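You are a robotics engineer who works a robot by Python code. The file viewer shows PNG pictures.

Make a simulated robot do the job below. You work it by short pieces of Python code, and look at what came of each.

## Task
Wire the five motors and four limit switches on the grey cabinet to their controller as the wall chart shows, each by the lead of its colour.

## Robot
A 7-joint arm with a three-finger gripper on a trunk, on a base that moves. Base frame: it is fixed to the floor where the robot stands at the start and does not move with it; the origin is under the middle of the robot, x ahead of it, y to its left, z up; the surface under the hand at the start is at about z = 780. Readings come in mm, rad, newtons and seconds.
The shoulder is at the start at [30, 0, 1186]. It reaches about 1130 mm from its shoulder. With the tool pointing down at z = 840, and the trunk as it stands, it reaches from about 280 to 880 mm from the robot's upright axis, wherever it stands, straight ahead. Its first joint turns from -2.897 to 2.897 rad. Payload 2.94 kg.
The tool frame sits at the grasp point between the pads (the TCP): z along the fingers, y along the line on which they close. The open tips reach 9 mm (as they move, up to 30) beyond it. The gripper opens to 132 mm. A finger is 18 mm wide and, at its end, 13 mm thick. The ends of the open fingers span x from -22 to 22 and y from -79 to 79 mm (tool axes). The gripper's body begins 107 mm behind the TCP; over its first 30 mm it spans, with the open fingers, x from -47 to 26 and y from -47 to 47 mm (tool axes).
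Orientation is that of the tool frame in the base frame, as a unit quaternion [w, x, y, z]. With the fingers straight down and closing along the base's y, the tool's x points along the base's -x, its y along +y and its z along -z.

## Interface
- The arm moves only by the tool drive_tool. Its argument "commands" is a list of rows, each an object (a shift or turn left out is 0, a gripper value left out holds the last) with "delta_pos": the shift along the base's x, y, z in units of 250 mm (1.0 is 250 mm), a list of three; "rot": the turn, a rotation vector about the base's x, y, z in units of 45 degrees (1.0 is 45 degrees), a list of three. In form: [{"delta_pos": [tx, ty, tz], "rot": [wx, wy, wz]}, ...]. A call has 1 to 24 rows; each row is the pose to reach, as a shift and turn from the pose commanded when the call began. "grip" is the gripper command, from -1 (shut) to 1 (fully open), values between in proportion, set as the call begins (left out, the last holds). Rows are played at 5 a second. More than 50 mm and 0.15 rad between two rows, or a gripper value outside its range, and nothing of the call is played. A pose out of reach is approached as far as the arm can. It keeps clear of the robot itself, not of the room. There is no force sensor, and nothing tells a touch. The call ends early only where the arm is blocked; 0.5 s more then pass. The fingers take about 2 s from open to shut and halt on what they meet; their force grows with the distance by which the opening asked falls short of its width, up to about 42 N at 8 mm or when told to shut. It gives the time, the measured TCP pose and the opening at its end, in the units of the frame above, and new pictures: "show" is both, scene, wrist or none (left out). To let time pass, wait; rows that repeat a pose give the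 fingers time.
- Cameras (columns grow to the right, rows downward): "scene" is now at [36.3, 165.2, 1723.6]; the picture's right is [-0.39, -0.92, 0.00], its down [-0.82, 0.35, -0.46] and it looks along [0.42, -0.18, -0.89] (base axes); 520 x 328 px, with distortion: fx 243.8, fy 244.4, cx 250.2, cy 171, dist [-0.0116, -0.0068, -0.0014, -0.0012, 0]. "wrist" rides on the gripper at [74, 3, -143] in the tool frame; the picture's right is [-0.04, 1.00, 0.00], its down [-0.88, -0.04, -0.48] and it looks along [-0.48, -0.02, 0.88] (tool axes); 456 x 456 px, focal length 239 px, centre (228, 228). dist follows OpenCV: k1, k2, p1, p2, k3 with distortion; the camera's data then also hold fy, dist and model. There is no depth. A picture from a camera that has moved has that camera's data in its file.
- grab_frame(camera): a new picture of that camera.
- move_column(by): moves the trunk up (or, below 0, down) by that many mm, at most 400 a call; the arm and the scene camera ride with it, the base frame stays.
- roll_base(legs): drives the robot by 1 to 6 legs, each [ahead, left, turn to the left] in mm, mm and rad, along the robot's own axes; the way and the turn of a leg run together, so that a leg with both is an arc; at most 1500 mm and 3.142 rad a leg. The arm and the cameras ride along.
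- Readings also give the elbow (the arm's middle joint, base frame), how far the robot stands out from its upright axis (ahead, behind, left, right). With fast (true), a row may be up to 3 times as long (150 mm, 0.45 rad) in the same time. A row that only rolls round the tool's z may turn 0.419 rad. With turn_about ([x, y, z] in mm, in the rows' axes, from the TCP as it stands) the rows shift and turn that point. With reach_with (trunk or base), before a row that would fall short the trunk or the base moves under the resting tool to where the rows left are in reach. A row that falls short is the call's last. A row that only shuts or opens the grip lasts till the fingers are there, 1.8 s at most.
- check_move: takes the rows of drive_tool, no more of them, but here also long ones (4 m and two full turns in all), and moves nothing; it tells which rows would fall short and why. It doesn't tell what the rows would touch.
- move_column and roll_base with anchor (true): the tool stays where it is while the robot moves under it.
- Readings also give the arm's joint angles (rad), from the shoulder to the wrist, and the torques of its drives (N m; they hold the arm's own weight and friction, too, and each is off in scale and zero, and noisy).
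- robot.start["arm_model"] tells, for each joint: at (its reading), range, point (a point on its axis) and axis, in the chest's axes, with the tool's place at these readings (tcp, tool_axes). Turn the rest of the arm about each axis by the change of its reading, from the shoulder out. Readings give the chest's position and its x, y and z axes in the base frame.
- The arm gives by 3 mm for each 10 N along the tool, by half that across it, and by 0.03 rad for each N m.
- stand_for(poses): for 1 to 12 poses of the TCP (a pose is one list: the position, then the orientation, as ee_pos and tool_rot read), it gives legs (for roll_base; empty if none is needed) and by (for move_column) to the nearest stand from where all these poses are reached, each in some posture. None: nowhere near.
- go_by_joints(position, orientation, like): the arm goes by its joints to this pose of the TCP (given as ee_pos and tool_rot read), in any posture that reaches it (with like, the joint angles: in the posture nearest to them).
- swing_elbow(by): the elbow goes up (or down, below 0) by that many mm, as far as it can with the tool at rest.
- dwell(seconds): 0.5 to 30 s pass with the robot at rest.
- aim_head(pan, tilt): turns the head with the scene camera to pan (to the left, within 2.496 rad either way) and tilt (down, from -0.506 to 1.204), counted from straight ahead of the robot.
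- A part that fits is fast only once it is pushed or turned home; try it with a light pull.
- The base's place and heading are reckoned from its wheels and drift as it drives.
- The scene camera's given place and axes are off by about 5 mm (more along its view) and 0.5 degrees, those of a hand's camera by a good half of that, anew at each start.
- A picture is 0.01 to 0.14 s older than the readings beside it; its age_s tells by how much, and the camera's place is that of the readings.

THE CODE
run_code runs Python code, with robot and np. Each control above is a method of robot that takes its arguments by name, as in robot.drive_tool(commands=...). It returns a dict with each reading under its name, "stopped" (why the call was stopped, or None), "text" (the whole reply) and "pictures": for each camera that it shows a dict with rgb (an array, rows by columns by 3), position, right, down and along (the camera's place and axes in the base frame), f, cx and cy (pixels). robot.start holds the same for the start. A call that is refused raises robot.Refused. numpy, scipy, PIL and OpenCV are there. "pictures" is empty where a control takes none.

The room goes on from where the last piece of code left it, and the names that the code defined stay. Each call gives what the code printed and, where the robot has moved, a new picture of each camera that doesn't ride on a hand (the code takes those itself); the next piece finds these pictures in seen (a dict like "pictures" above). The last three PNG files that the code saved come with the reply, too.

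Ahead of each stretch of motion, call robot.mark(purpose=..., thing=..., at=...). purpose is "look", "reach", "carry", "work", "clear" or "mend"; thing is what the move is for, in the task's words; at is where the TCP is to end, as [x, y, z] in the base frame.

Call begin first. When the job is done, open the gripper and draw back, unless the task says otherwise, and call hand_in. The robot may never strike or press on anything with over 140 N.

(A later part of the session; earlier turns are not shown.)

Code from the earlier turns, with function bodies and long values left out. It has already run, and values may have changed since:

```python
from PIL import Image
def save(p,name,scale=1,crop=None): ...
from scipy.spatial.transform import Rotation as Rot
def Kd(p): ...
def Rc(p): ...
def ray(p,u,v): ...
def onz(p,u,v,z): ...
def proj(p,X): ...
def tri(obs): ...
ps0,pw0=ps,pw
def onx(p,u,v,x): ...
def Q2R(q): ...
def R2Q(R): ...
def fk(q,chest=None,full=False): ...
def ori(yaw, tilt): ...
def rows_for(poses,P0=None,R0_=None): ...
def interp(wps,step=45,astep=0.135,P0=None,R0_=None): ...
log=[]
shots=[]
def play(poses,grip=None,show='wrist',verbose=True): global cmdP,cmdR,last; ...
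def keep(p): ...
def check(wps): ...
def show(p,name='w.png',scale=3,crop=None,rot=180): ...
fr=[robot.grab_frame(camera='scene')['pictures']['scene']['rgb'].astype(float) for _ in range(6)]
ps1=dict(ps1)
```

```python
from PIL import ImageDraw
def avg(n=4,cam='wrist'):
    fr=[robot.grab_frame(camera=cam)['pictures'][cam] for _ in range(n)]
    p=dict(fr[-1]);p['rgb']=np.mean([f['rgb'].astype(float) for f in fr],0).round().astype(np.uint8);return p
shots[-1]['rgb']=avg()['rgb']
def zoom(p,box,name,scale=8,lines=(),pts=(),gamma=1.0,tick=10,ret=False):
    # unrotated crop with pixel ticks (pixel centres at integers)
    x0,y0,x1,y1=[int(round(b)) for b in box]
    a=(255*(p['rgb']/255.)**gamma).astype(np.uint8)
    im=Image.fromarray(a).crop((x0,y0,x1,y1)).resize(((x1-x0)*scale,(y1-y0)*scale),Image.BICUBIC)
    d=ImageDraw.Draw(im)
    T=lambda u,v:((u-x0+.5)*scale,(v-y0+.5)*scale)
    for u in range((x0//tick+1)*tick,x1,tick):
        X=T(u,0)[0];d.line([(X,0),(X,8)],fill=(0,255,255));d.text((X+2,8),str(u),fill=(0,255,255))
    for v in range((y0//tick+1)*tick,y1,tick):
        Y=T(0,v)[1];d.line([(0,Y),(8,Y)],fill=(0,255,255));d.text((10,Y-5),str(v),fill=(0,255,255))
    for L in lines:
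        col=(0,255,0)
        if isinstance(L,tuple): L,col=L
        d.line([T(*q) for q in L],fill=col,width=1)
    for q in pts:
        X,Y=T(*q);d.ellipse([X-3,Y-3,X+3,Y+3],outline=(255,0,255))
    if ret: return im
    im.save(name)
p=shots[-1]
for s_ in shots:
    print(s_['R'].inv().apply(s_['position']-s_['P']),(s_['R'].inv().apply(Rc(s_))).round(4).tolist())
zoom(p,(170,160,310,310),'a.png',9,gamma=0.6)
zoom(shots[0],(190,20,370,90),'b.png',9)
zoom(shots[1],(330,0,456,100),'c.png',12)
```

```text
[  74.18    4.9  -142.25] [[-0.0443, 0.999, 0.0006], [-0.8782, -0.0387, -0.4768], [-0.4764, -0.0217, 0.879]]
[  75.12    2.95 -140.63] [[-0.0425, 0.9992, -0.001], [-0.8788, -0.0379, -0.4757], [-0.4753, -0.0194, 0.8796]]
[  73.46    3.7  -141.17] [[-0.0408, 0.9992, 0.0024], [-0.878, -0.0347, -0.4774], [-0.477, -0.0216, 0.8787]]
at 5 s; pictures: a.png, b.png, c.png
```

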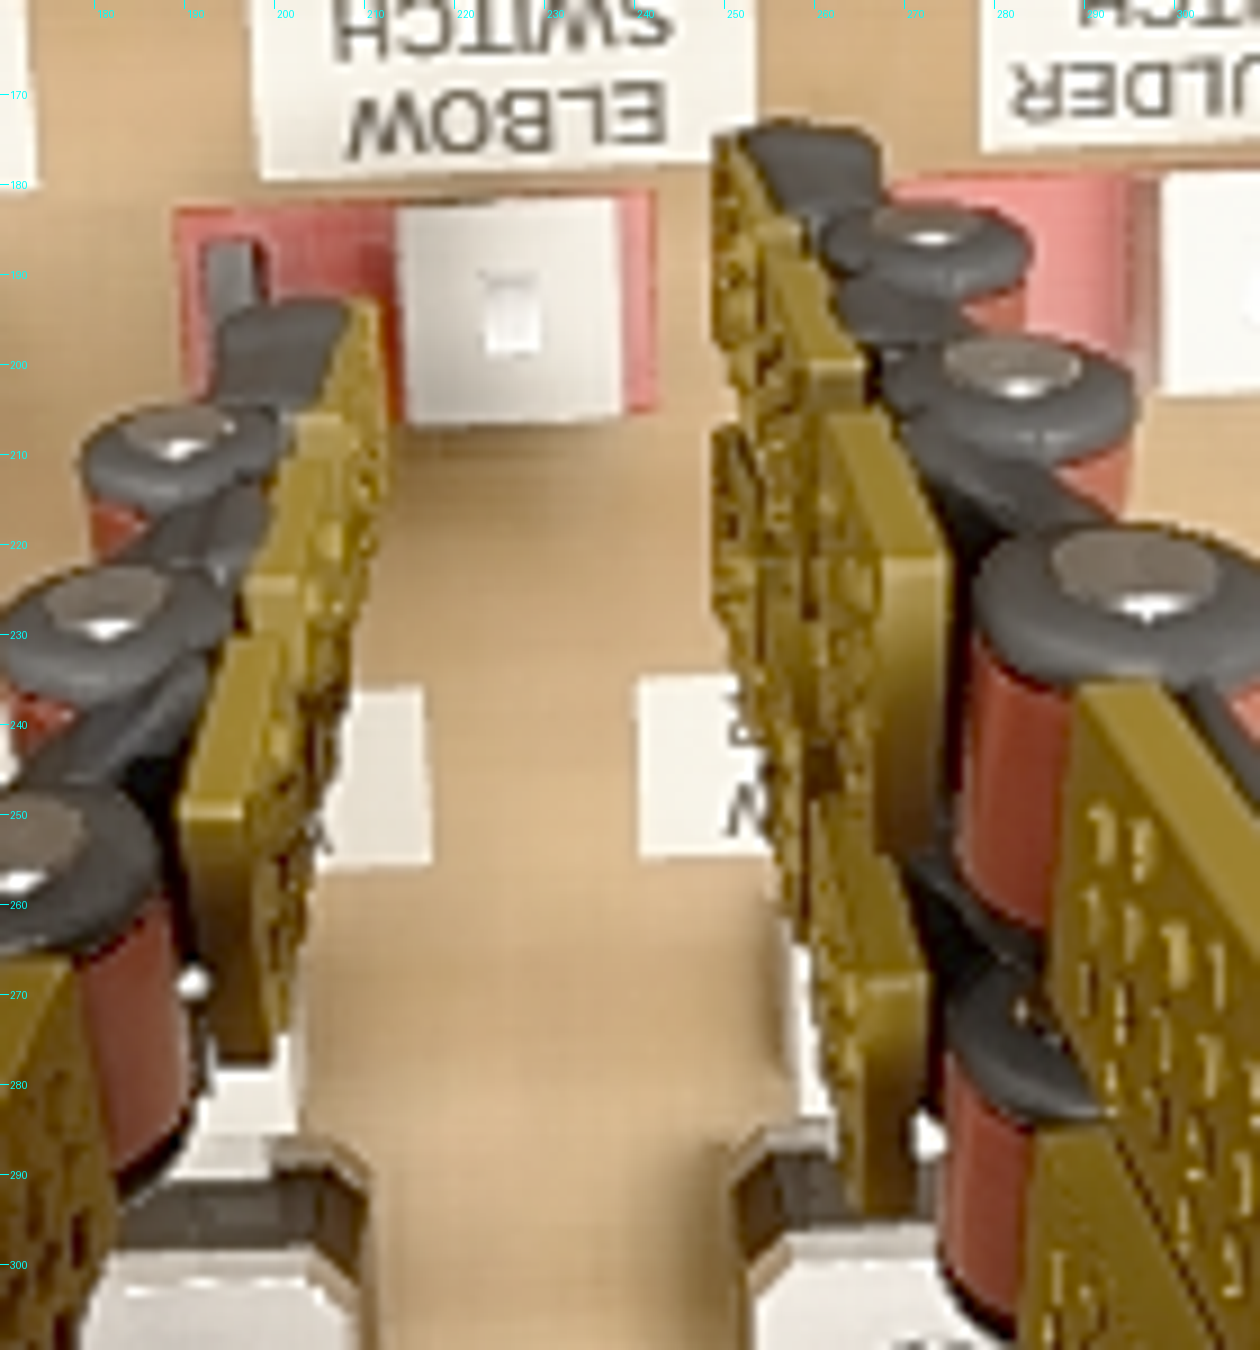

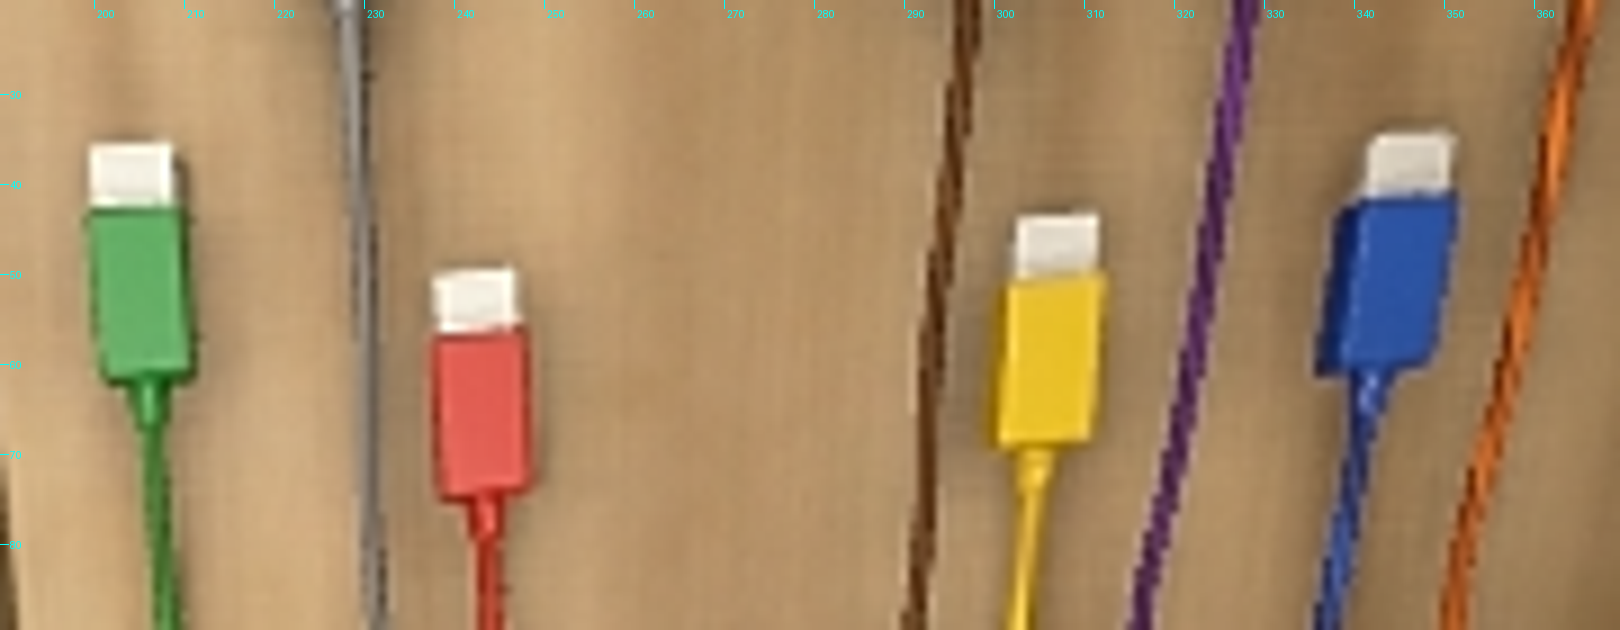

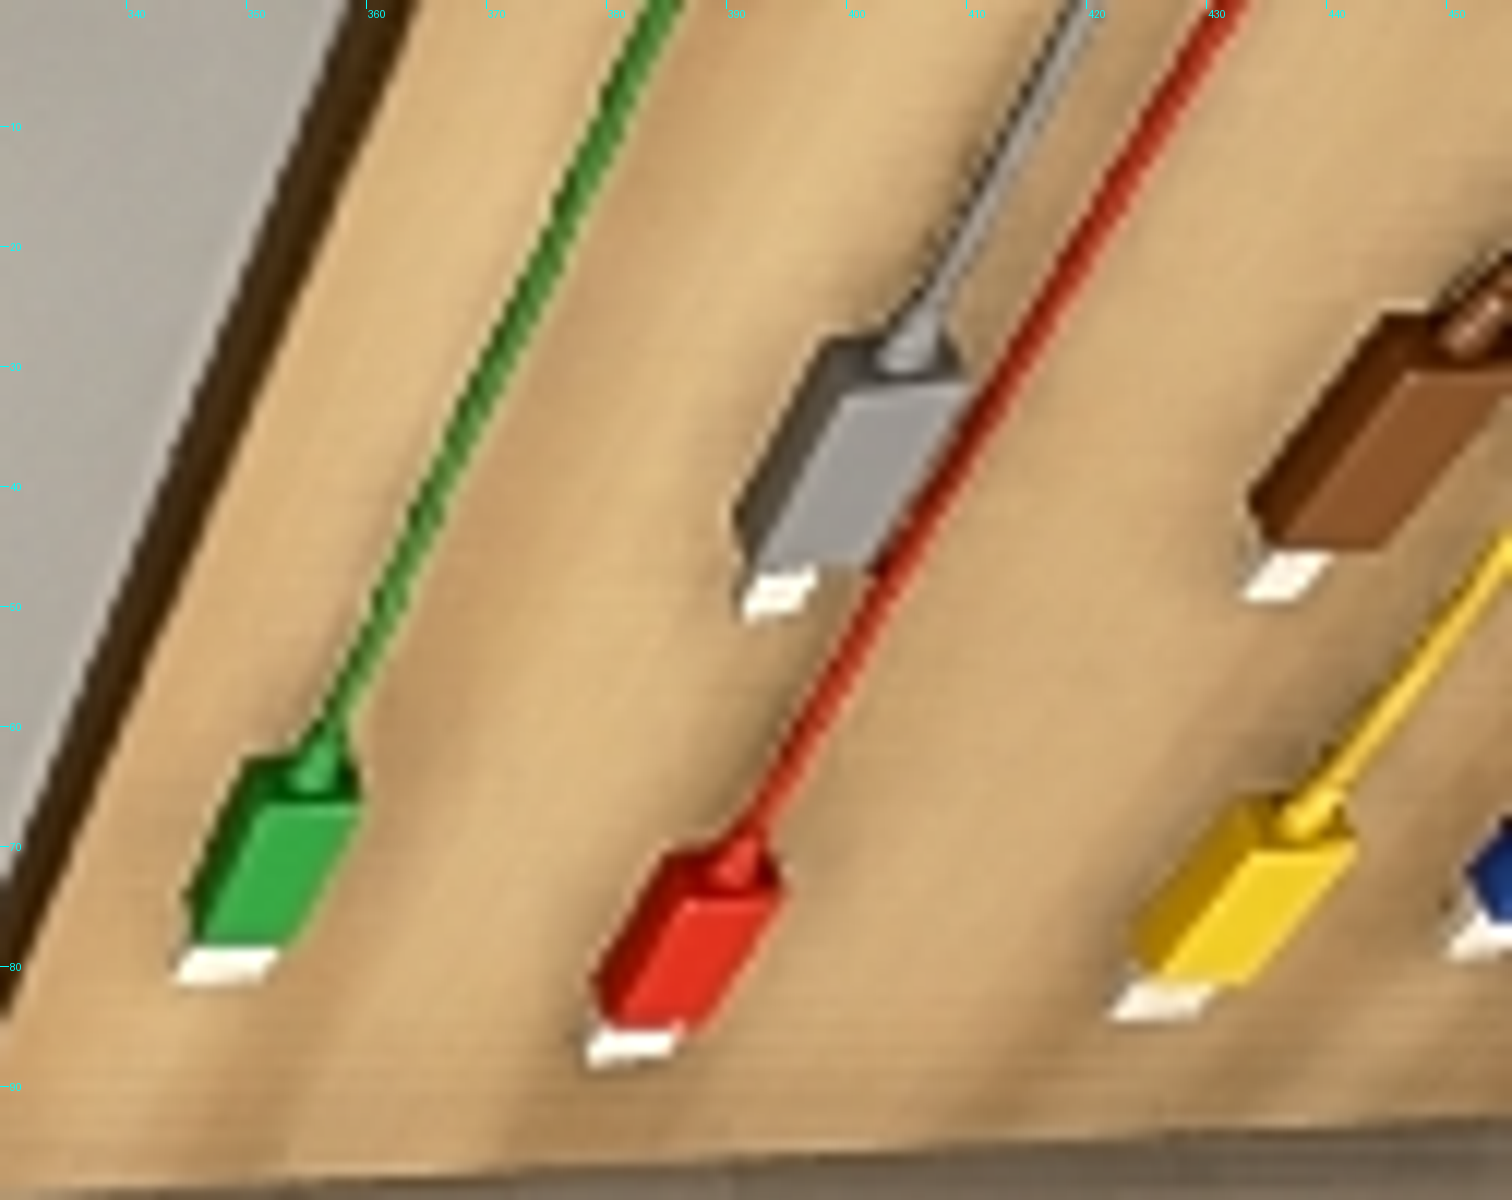

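```python
s0,s1,s2=shots[:3]
for uv in [(199.3,42.8),(209.4,42.6),(211.2,60.5),(201.2,61)]: print('green top',onz(s0,*uv,792))
for uv in [(199.5,35.5),(208.7,35.3)]: print('tongue',onz(s0,*uv,788))
# far green plug in shot 1
top=[(351.2,66.3),(359.8,66.2),(354.6,78.2),(346.3,78.3)]
for uv in top: print('green far top',onz(s1,*uv,792))
for z in (778,780,782): print(z,onz(s1,350,62.8,z),onz(s1,344.7,75,z))
for uv in [(399.6,32.2),(410.3,31.3),(403,46.8),(392.5,47.3)]: print('grey far top',onz(s1,*uv,792))
for z in (778,780,782): print(z,onz(s1,398,28,z),onz(s1,390.5,43,z))
# finger tips in tool frame
camT=dict(f=239.1,cx=228.,cy=228.,position=np.array([74,3,-142.]),right=np.array([-0.0425,0.9992,0.0005]),down=np.array([-0.8784,-0.037,-0.4766]),along=np.array([-0.4762,-0.021,0.879]))
for uv,x in [((248.8,174.8),22),((249,195.5),4),((249,207),-4),((249,226),-22),((211.5,193.8),9),((212.7,214),-9)]: print(x,onx(camT,*uv,x))
zoom(s2,(100,20,280,130),'a.png',9)
zoom(s2,(270,10,456,130),'b.png',9)
zoom(s2,(330,170,456,300),'c.png',10)
```

```text
green top [ 349.32 -108.84  792.  ]
green top [349.72 -94.97 792.  ]
green top [370.03 -94.08 792.  ]
green top [ 369.98 -108.24  792.  ]
tongue [ 340.67 -108.11  788.  ]
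tongue [341.01 -95.5  788.  ]
green far top [ 733.67 -115.57  792.  ]
green far top [ 734.27 -101.42  792.  ]
green far top [ 755.54 -100.01  792.  ]
green far top [ 754.93 -114.37  792.  ]
778 [ 738.14 -112.77  778.  ] [ 759.89 -112.34  778.  ]
780 [ 736.64 -113.83  780.  ] [ 758.28 -113.4   780.  ]
782 [ 735.13 -114.89  782.  ] [ 756.66 -114.46  782.  ]
grey far top [685.75 -68.18 792.  ]
grey far top [685.33 -53.33 792.  ]
grey far top [706.74 -49.8  792.  ]
grey far top [706.64 -65.57 792.  ]
778 [688.81 -64.86 778.  ] [709.62 -63.26 778.  ]
780 [687.56 -66.17 780.  ] [708.27 -64.58 780.  ]
782 [686.31 -67.47 782.  ] [706.91 -65.89 782.  ]
22 [22.   16.56 38.08]
4 [ 4.   16.94 41.25]
-4 [-4.   16.56 36.34]
-22 [-22.    16.62  37.38]
9 [  9.   -12.83  35.1 ]
-9 [ -9.   -13.28  36.35]
at 5 s; pictures: a.png, b.png, c.png
```

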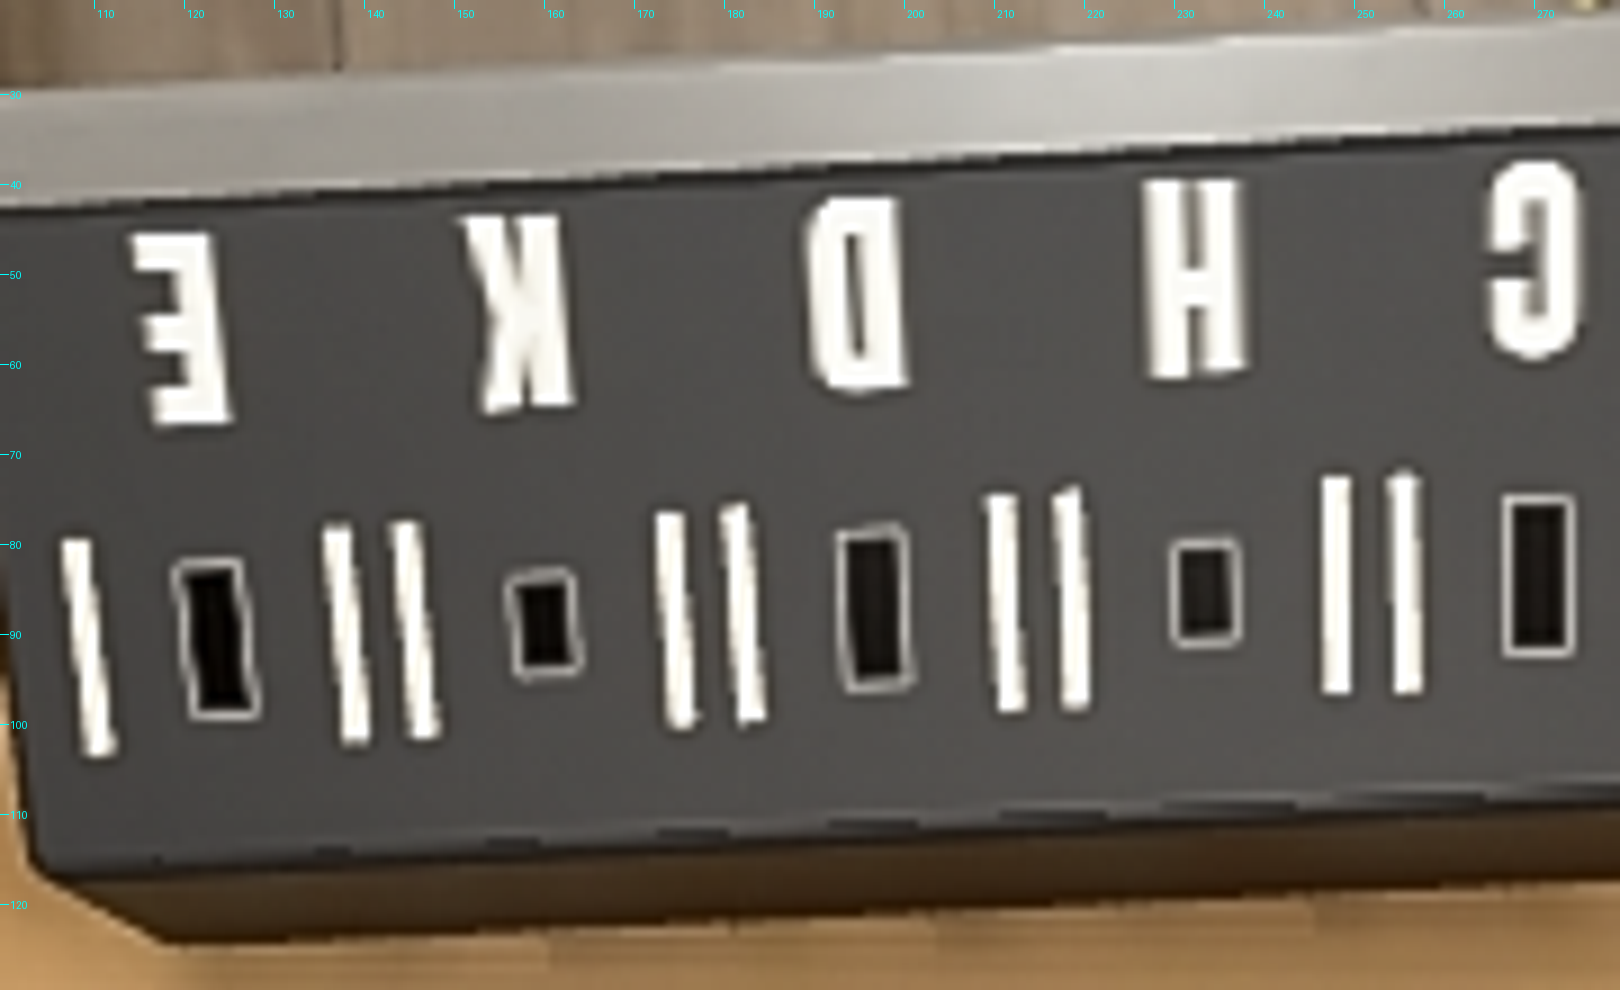

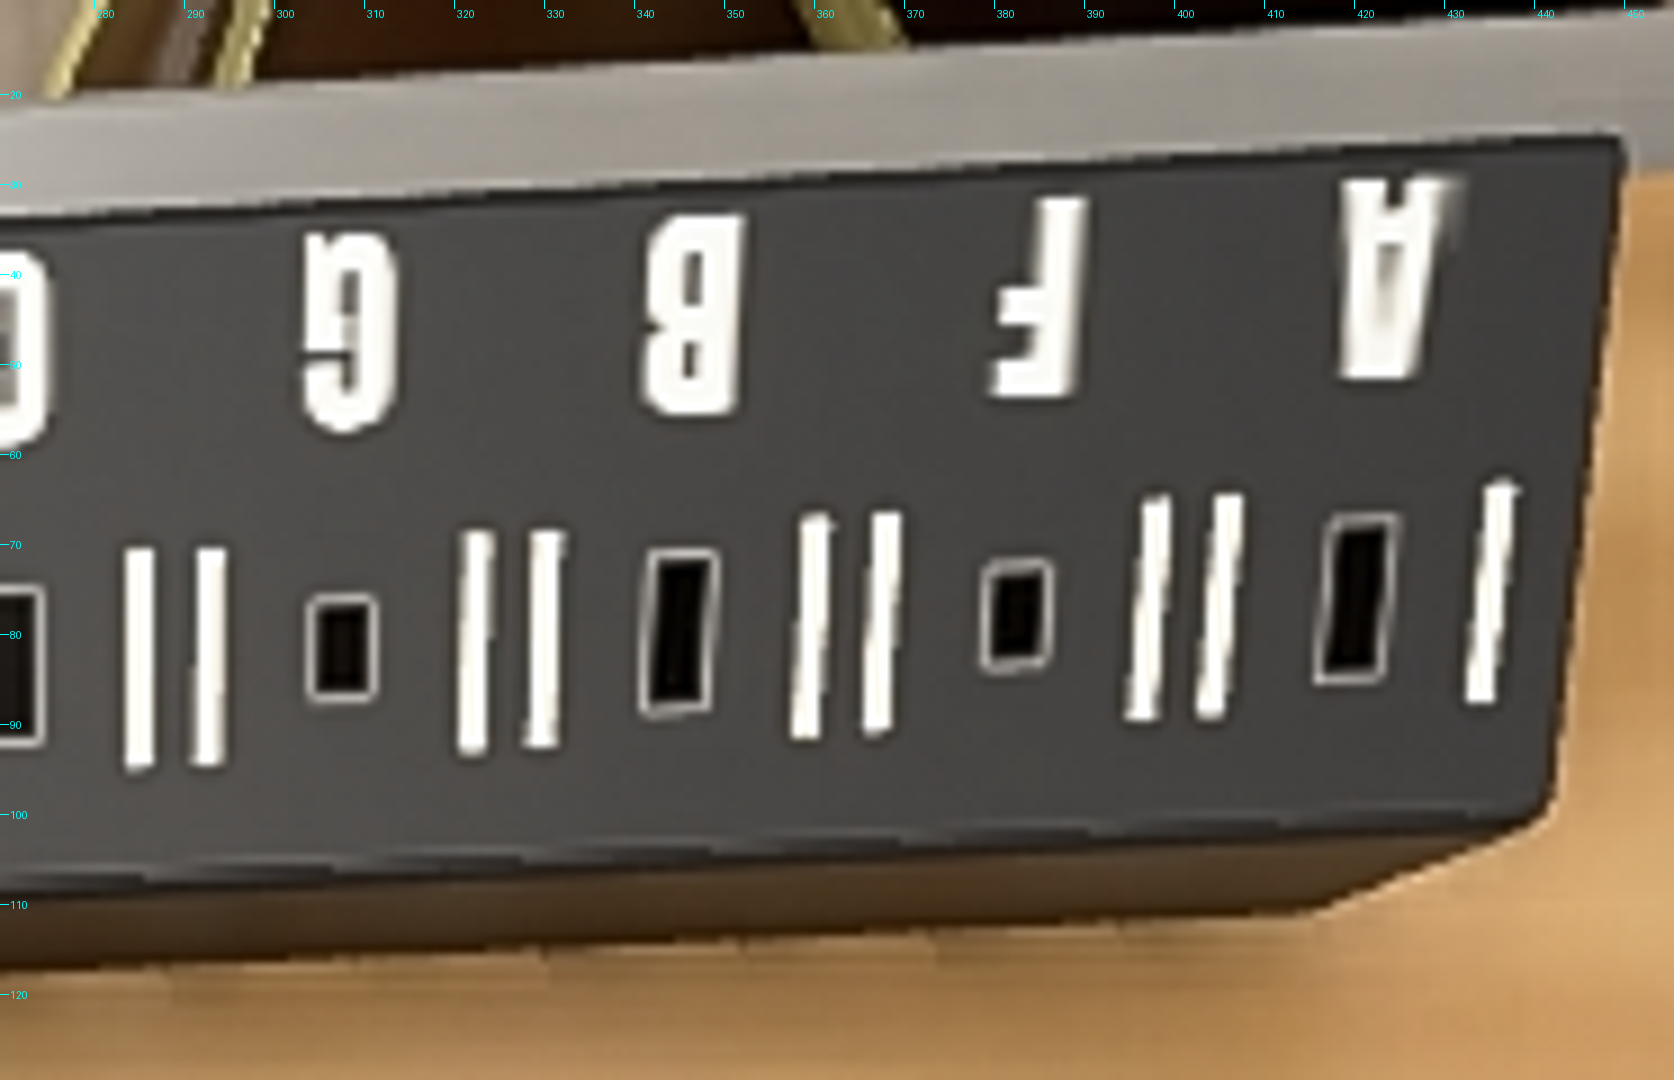

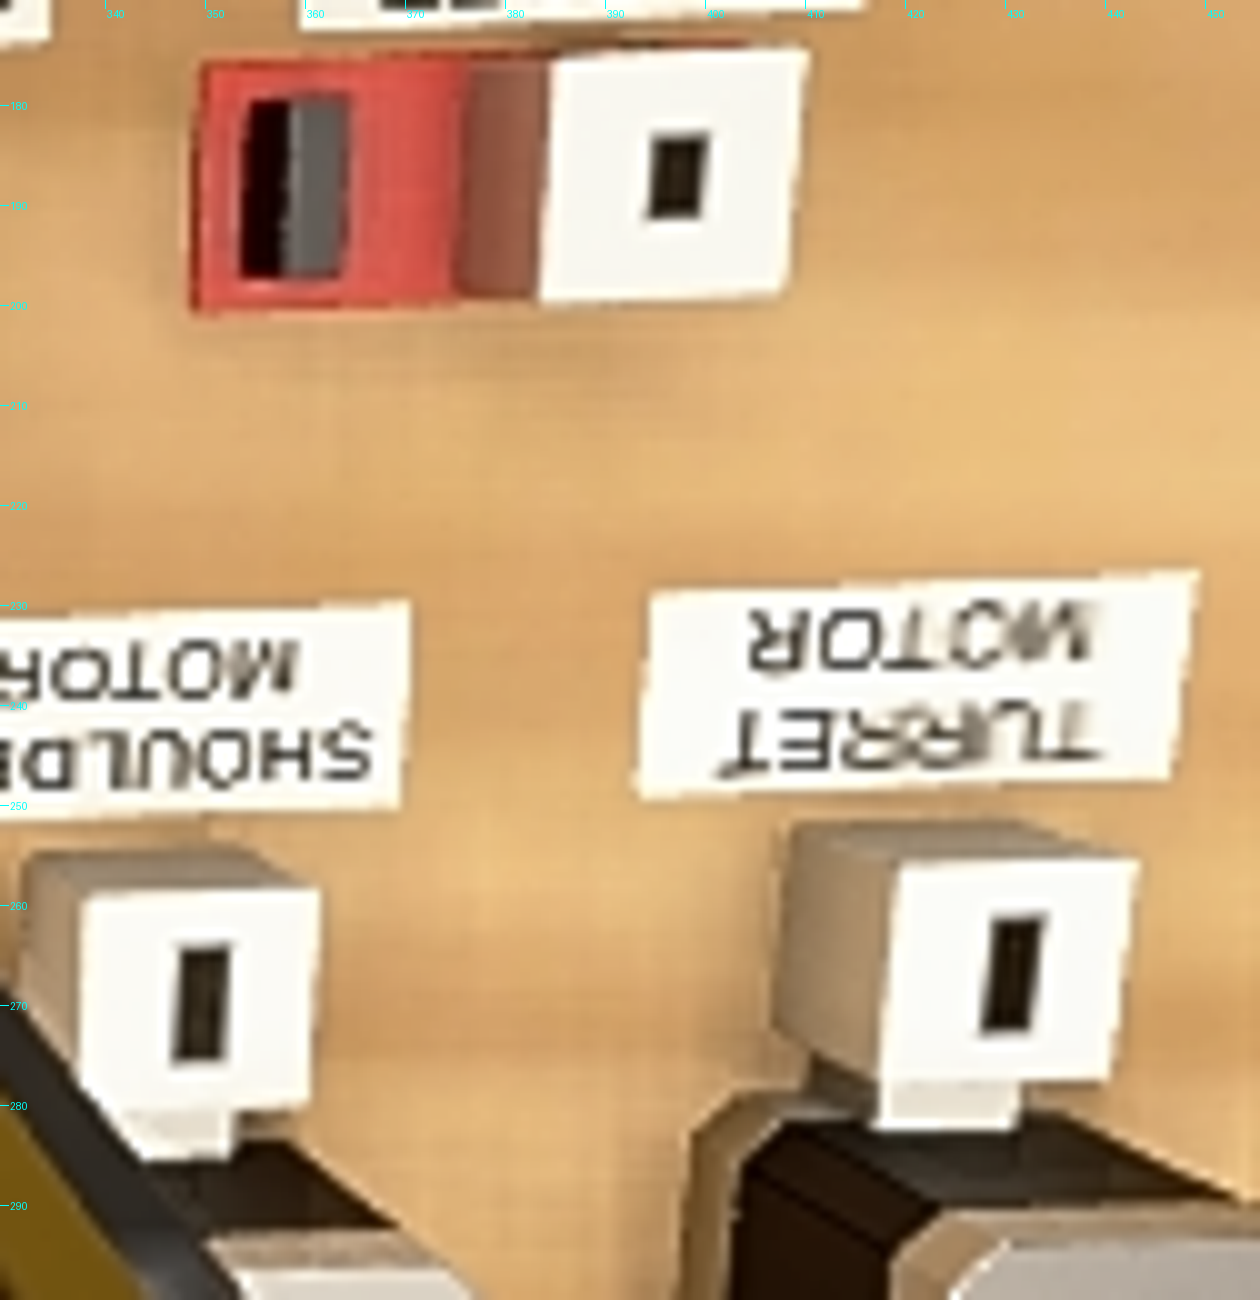

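```python
def blob(p,u,v,r=(5,10),dark=True,thr=None):
    g=p['rgb'].astype(float).mean(2)
    u0,v0=int(round(u)),int(round(v));a=g[v0-r[1]:v0+r[1]+1,u0-r[0]:u0+r[0]+1]
    if not dark: a=255-a
    lo=np.percentile(a,5);hi=np.percentile(a,80) if thr is None else thr
    w=np.clip((hi-a)/(hi-lo),0,1);w[w<0.25]=0
    from scipy import ndimage as ni
    lab,n=ni.label(w>0);k=lab[r[1],r[0]]
    if k==0: k=np.argmax(np.bincount(lab.ravel())[1:])+1
    w=w*(lab==k);yy,xx=np.mgrid[v0-r[1]:v0+r[1]+1,u0-r[0]:u0+r[0]+1]
    return np.array([(w*xx).sum()/w.sum(),(w*yy).sum()/w.sum()])
inv=lambda X,Y:(455.5-X/3,455.5-Y/3)
ap2={'A':inv(106,1137),'F':inv(219,1132),'B':inv(331,1127),'G':inv(443,1121),'C':inv(554,1116),'H':inv(666,1110),'D':inv(777,1105),'K':inv(886,1099),'E':inv(994,1094),
's1':inv(175,804),'s4':inv(939,772),'m1':inv(74,565),'m2':inv(317,556),'m5':inv(1031,531)}
ap0={'A':(83,47.5),'F':(55.5,48.3),'B':(28.5,49.5),'s1':(110.3,131.7),'s2':(51.2,134.8),'m1':(152.2,188.2),'m2':(98.7,190.2),'m3':(46.5,192.5)}
o2={k:blob(s2,*v) for k,v in ap2.items()};o0={k:blob(s0,*v,r=(4,7)) for k,v in ap0.items()}
for k in o0:
    if k in o2: print(k,o0[k],o2[k],tri([(s0,*o0[k]),(s2,*o2[k])]))
zoom(s0,(0,0,200,240),'a.png',6,pts=list(o0.values()))
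print([ (l['robot x, y, heading'],l['chest position'],l['trunk travel left (down, up)']) for l in log])
for n,uv in {'white':(679,657),'orange':(706,659),'blue':(705,611),'purple':(740,642),'yellow':(738,592),'brown':(768,629),'red':(797,567),'grey':(832,603),'green':(838,563)}.items():
    X=onz(ps0,uv[0]/3-.33,uv[1]/3-.33,788);print(n,X,end=' ');check([((X[0]+10,X[1],811),ori(0,0))])
```

```text
A [82.46 46.65] [420.2   76.13] (array([ 353.51, -249.2 ,  836.44]), [array([-0.4, -0.7]), array([-0.1,  1. ])])
F [55.35 48.28] [382.49  77.96] (array([ 353.58, -283.24,  836.39]), [array([-0.4, -0.7]), array([-0.1,  1. ])])
B [28.37 49.82] [344.89  79.65] (array([ 353.54, -317.36,  836.27]), [array([-0.5, -0.8]), array([-0.,  1.])])
s1 [109.94 131.65] [397.25 187.09] (array([ 453.42, -249.88,  820.41]), [array([-0.1, -0.3]), array([-0. ,  0.4])])
m1 [151.93 188.4 ] [430.73 267.  ] (array([ 543.64, -204.55,  820.57]), [array([-0. , -0.1]), array([0. , 0.3])])
m2 [ 98.47 190.54] [349.66 269.93] (array([ 543.81, -294.73,  820.21]), [array([0., 0.]), array([-0.,  0.])])
[([3.5, -3.6, 0.001], [3.1, -1.7, 1184.9], [-250.0, 290.0]), ([3.5, -3.6, 0.001], [5.5, -3.1, 1185.6], [-250.0, 290.0])]
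white [323.19 144.73 788.  ] every row is in reach
orange [306.92 113.19 788.  ] every row is in reach
blue [368.92  90.37 788.  ] every row is in reach
purple [310.73  63.49 788.  ] every row is in reach
yellow [376.76  38.99 788.  ] every row is in reach
brown [312.65  22.29 788.  ] every row is in reach
red [378.9  -50.56 788.  ] every row is in reach
grey [312.29 -72.25 788.  ] every row is in reach
green [ 362.07 -105.65  788.  ] every row is in reach
at 5 s; pictures: scene, a.png
```

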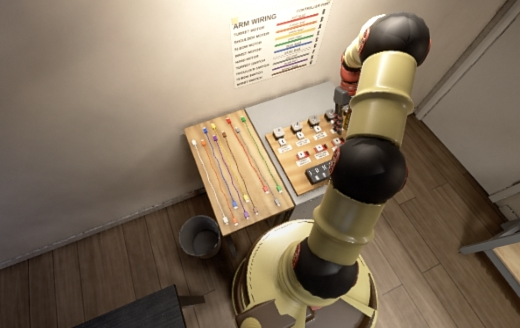

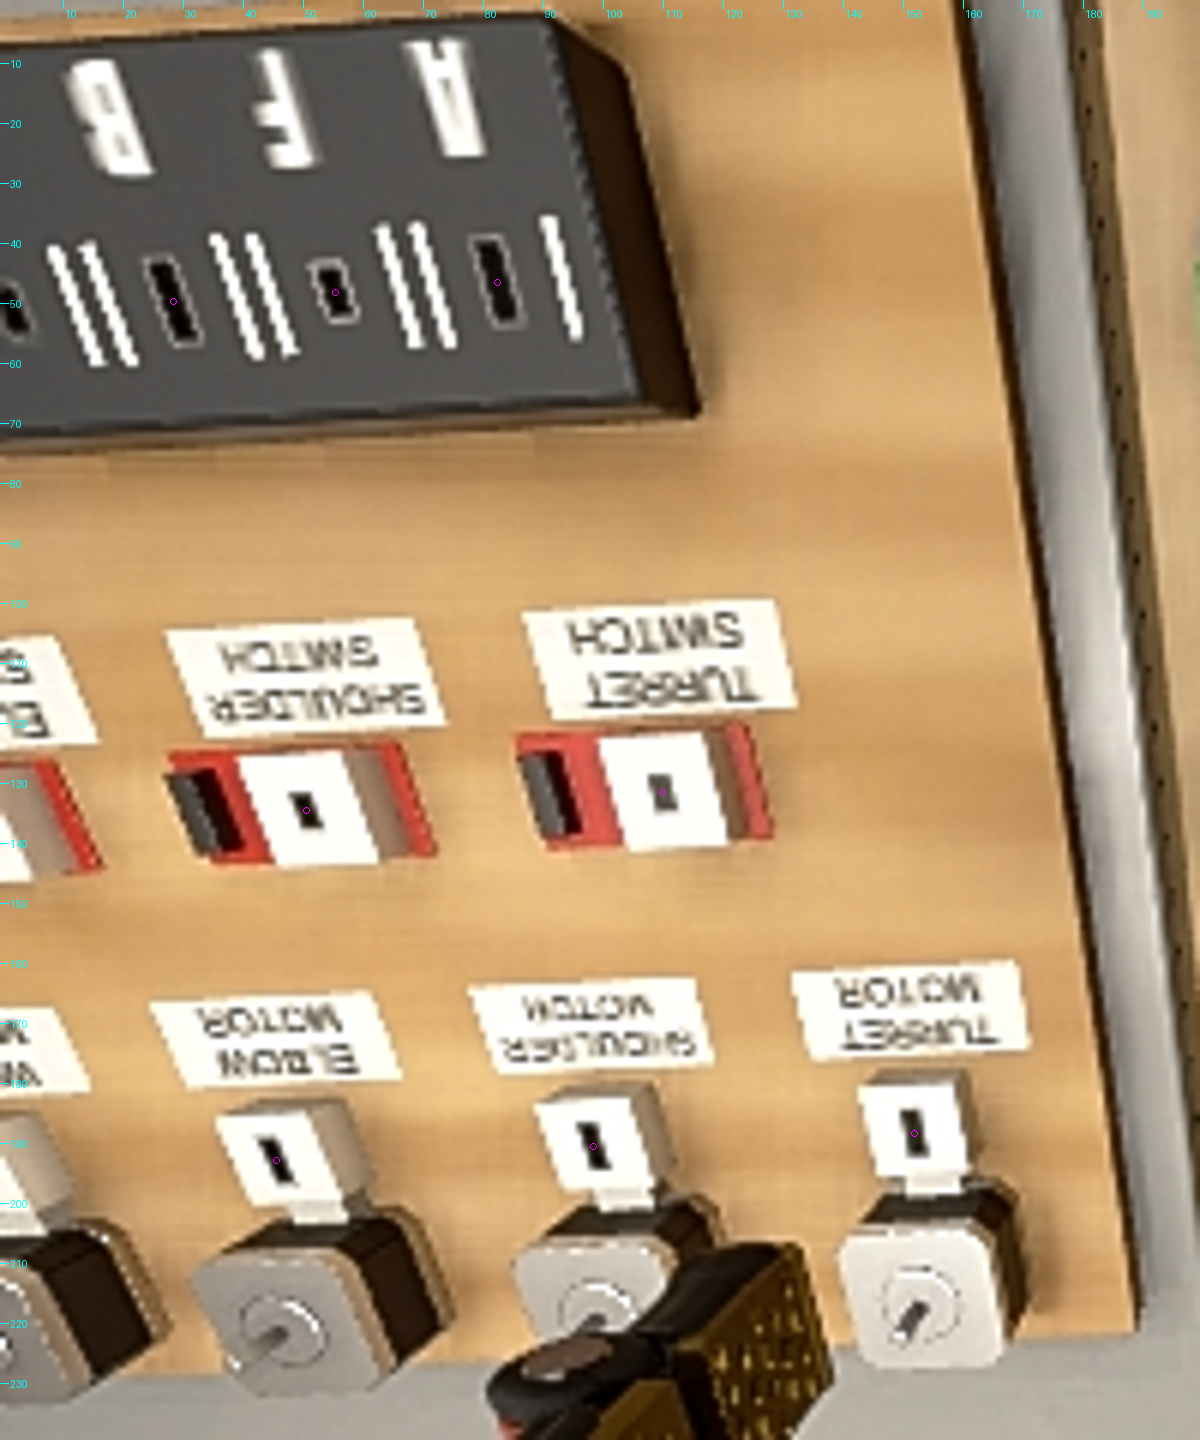

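```python
for s_ in shots: s_['cx']=s_['cy']=227.5
camT['cx']=camT['cy']=227.5
T=lambda a,b:tri([(s0,*a),(s2,*b)])
print('label TM',T((131.3,161.3),(394.5,229)),T((168.7,159.6),(449.3,226.6)),T((171.3,173.8),(446.4,247.2)))
print('block TM',T((142.7,180.5),(419.6,255.7)),T((157.8,179.7),(443.3,255.3)),T((161,195.2),(440.4,277.4)))
print('ctrl rear-left top',T((105.8,66.5),(442.3,99.5)),'bottom',T((116,68.7),(414.5,110.8)))
print('ctrl front-left top',T((92.5,2.3),(449.8,24.5)))
print('shaft tip m3',tri([(s0,39,226.5),(s2,*inv(536,380))]))
zoom(s2,(70,260,300,350),'a.png',7)
zoom(s0,(120,150,360,300),'b.png',7)
zoom(s1,(100,160,360,300),'c.png',6,gamma=.7)
```

```text
label TM (array([ 503.01, -235.39,  801.84]), [array([-0., -0.]), array([-0. ,  0.1])]) (array([ 502.56, -172.96,  802.65]), [array([-0. , -0.2]), array([0. , 0.3])]) (array([ 526.99, -172.58,  801.98]), [array([0. , 0.1]), array([-0. , -0.1])])
block TM (array([ 530.88, -216.82,  819.39]), [array([-0. , -0.1]), array([0. , 0.2])]) (array([ 530.68, -191.55,  820.32]), [array([0. , 0.1]), array([-0., -0.])]) (array([ 557.32, -191.1 ,  819.99]), [array([-0. , -0.1]), array([0. , 0.3])])
ctrl rear-left top (array([ 375.  , -225.97,  836.18]), [array([-0.4, -1.1]), array([-0.2,  1.4])]) bottom (array([ 374.93, -226.39,  802.74]), [array([-0.2, -0.4]), array([-0.1,  0.5])])
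ctrl front-left top (array([ 312.49, -224.99,  833.41]), [array([-0.7, -1.5]), array([-0.4,  1.8])])
shaft tip m3 (array([ 587.27, -384.32,  861.73]), [array([-0. ,  0.3]), array([ 0. , -0.4])])
at 5 s; pictures: a.png, b.png, c.png
```

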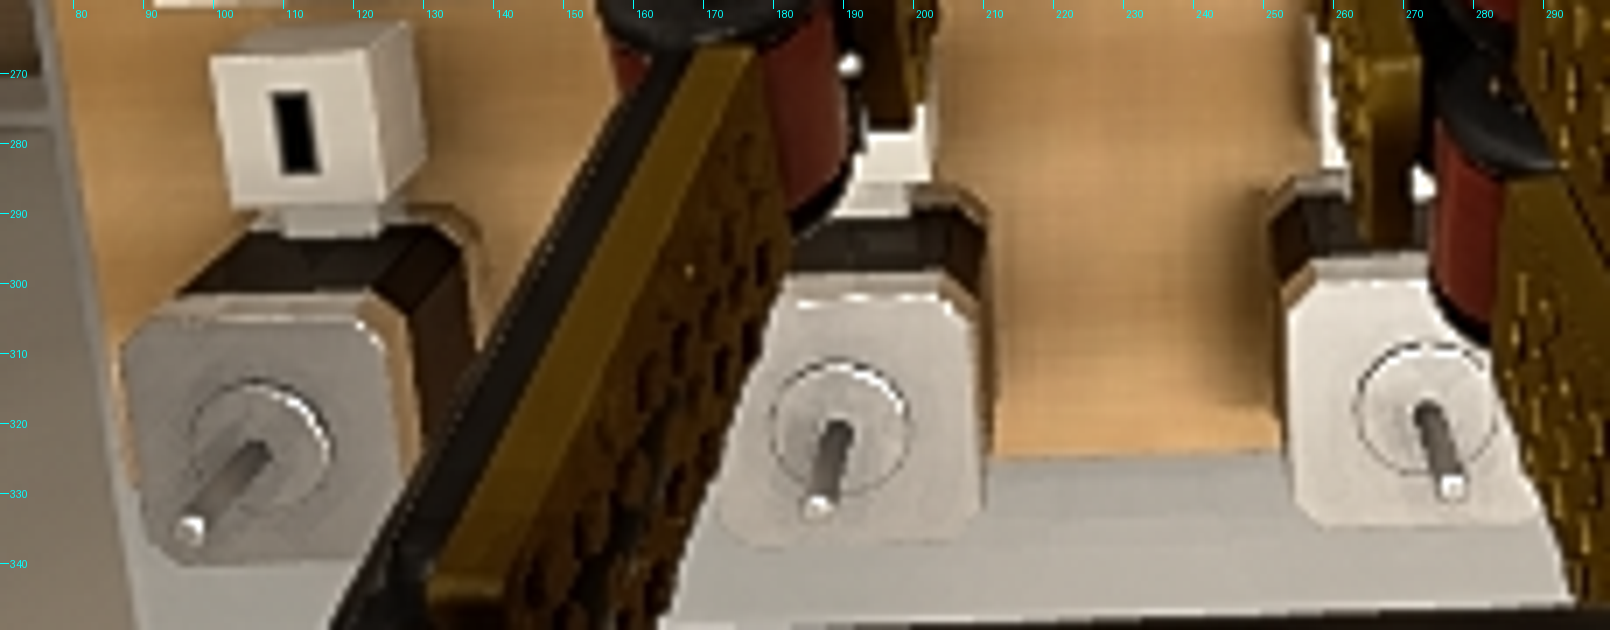

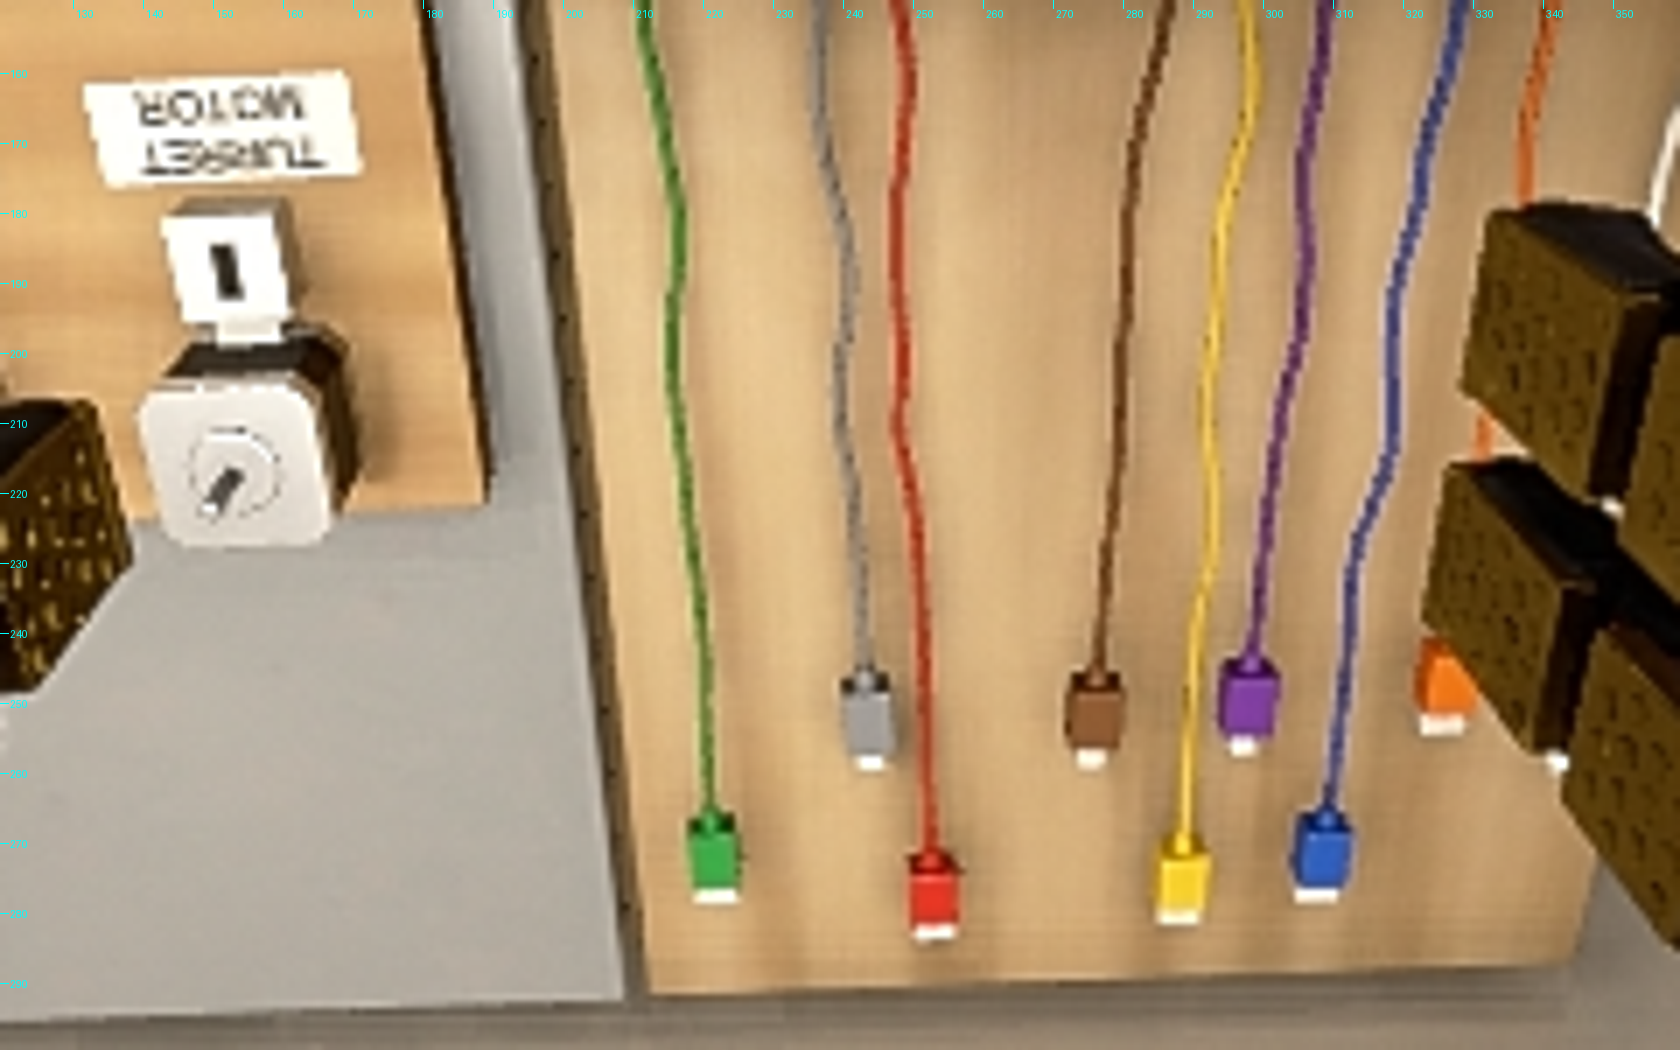

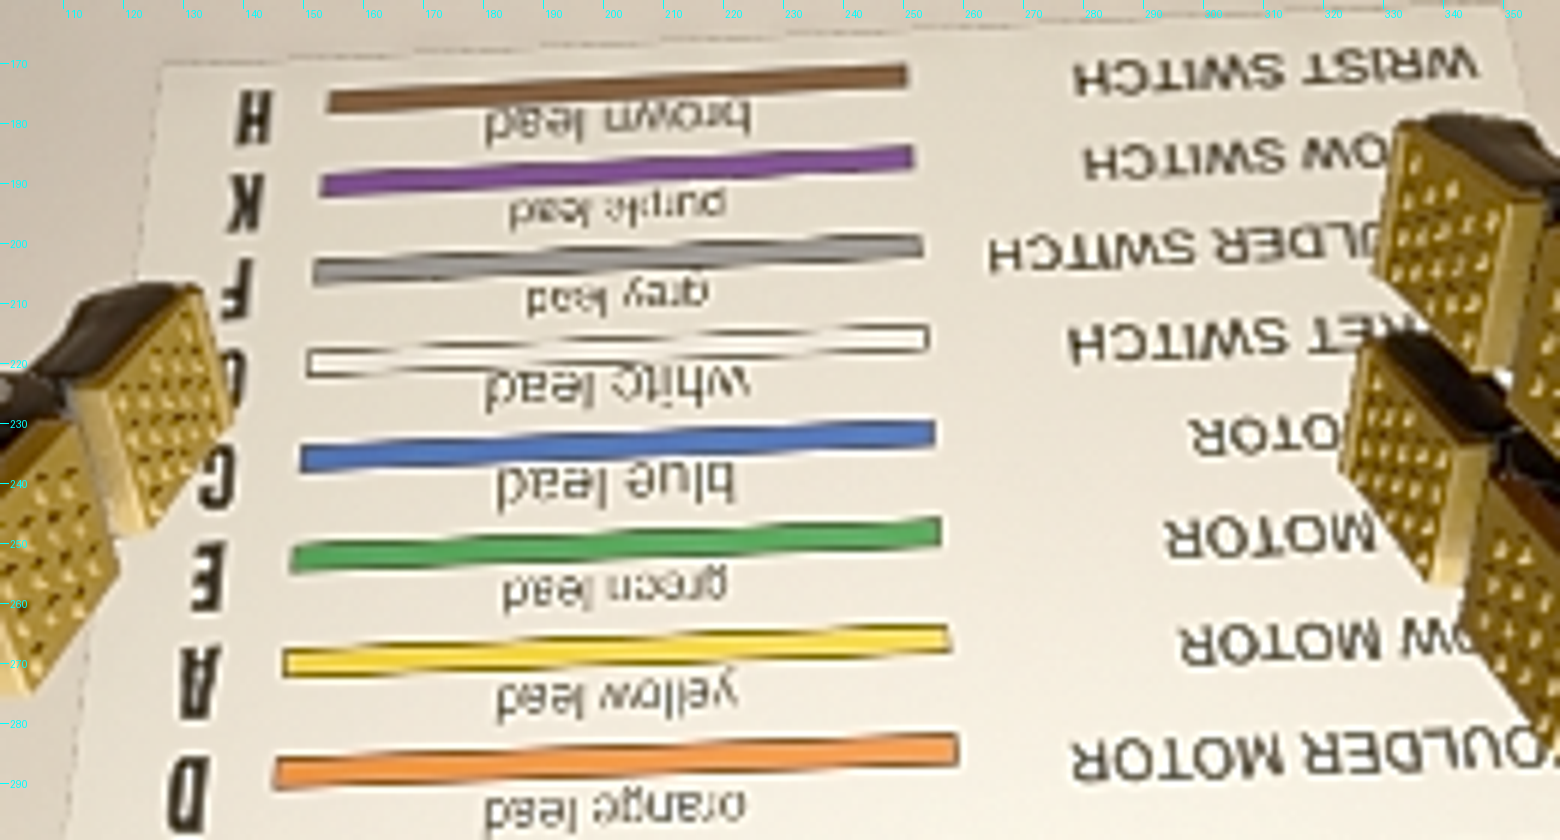

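```python
from scipy.optimize import least_squares
print('table corner',tri([(s0,211.7,291.6),(s1,*inv(397,1070))]))
print('cab corner',tri([(s0,207.7,292.3),(s1,*inv(410,1066))]))
print('green far top',tri([(s0,221.5,268.8),(s1,355.5,66.3)]),tri([(s0,221.6,276.5),(s1,350.4,78.3)]))
print('red far top',tri([(s0,253,274.3),(s1,390.5,74.2)]),tri([(s0,253,281.7),(s1,383.5,85.3)]))
print('grey far top',tri([(s0,243.5,249),(s1,405,31.8)]),tri([(s0,243.8,257.5),(s1,397.7,47)]))
print('cab far right',onz(s1,*inv(1148,1026),780),' right edge',onz(s2,*inv(1256,1266),780),onz(s2,*inv(1090,255),780))
print('board',onz(s2,*inv(1238,1215),802),onz(s2,*inv(1101,378),802),onz(s0,188.5,221.5,802),onz(s0,159,0,802))
def mkcam(x):
    R=Rot.from_rotvec(x[3:6]).apply(Rc(camT));c=dict(camT);c['position']=camT['position']+x[:3];c['right'],c['down'],c['along']=R;return c
def res(x):
    c=mkcam(x);zc,zo,dw=x[6:9];o=[]
    for uv,X in [((333,179.5),(22,66.1+dw,zo)),((328.5,205.5),(4,66.1+dw,zo)),((325.3,217),(-4,66.1+dw,zo)),((322.8,238),(-22,66.1+dw,zo)),((132.5,207),(9,-66.1-dw,zo)),((138.5,228.5),(-9,-66.1-dw,zo)),
       ((248.8,174.8),(22,13.8+dw,zc)),((249,195.5),(4,13.8+dw,zc)),((249,207),(-4,13.8+dw,zc)),((249,226),(-22,13.8+dw,zc)),((211.5,193.8),(9,-13.8-dw,zc)),((212.7,214),(-9,-13.8-dw,zc))]:
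        o+=list((proj(c,X)[0]-uv)/0.6)
    return np.r_[o,x[:3]/2.5,x[3:6]/0.005,(zo-9)/1,(zc-29.5)/1.5,dw/0.5]
f=least_squares(res,[0,0,0,0,0,0,30,9,0]);print(f.x[:3],np.degrees(f.x[3:6]),f.x[6:],f.fun[:24].reshape(-1,2).T*0.6)
```

```text
table corner (array([ 819.23, -128.01,  771.53]), [array([-0. , -1.1]), array([-0.2,  1.5])])
cab corner (array([ 818.53, -137.25,  774.66]), [array([-0., -1.]), array([-0.1,  1.4])])
green far top (array([ 745.89, -100.32,  781.01]), [array([-0.1, -0.9]), array([-0.2,  1.4])]) (array([ 764.78, -101.06,  784.54]), [array([-0. , -0.8]), array([-0.2,  1.2])])
red far top (array([764.2 , -31.07, 780.91]), [array([-0.1, -0.9]), array([-0.3,  1.4])]) (array([785.54, -30.94, 781.18]), [array([-0.1, -0.8]), array([-0.3,  1.2])])
grey far top (array([695.41, -51.43, 781.64]), [array([-0.1, -1. ]), array([-0.5,  1.8])]) (array([714.29, -51.25, 785.66]), [array([-0.1, -0.9]), array([-0.4,  1.6])])
cab far right [ 813.34 -629.91  780.  ]  right edge [ 271.04 -634.49  780.  ] [ 700.85 -634.62  780.  ]
board [ 299.4  -615.77  802.  ] [ 621.18 -615.24  802.  ] [ 618.29 -154.48  802.  ] [ 306.42 -153.52  802.  ]
[-2.12 -1.8   0.25] [ 0.09 -0.15  0.04] [30.15  8.67  0.54] [[-0.46 -0.37  1.01 -0.28  0.37  0.18  0.1  -0.09 -0.09 -0.08 -0.45  0.07]
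 [ 0.44  0.11 -0.83  0.24 -0.54  0.93 -0.85  1.59 -0.31  0.91 -1.4  -0.13]]
at 5 s; pictures: none, as the robot has not moved
```

```python
camN=dict(camT)   # nominal (as reported)
camC=mkcam(f.x)   # calibrated
def tool_from_cam(p):
    R=Rot.from_matrix(Rc(p).T@Rc(camN)); return np.array(p['position'])-R.apply(camN['position']),R
for s_ in shots:
    P,R=tool_from_cam(s_);Pf,Rf=fk(s_['q'],s_['chest'])
    print(P-s_['cmdP'],s_['P']-s_['cmdP'],Pf-s_['cmdP'],np.degrees((R*s_['cmdR'].inv()).as_rotvec()),np.degrees((s_['R']*s_['cmdR'].inv()).as_rotvec()))
def gcmd(w): return float(np.clip(w/132.2*2-1,-1,1))
robot.mark(purpose='reach',thing='green lead, near plug',at=[370,-103,812])
r=play(interp([((400,-200,915),ori(0,-6)),((368,-103,865),ori(0,0))]),grip=gcmd(24))
shots[-1]['rgb']=avg()['rgb'];shots[-1]['cx']=shots[-1]['cy']=227.5
show(shots[-1])
```

```text
[-0.17  1.77  0.26] [0. 0. 0.] [-4.1   0.01  3.1 ] [ 0.   -0.01 -0.1 ] [0. 0. 0.]
[-2.46 -0.71 -1.02] [-2.5 -0.9  0.9] [-6.81 -1.95  2.86] [ 0.01 -0.03 -0.09] [-0.07 -0.09 -0.15]
[-1.1   1.69  0.98] [-1.5  1.1  1.9] [-4.19  0.76  4.01] [ 0.16 -0.22  0.09] [ 0.23 -0.17 -0.04]
t 7.3 pos [367.0, -105.9, 868.4] err [-1.  -2.9  3.4] rot err deg [-0.   -0.11  0.23] grip 23.6 q [0.305, 0.052, 0.787, 2.051, 0.005, 0.248, -0.314]
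at 7 s; pictures: scene, w.png
```

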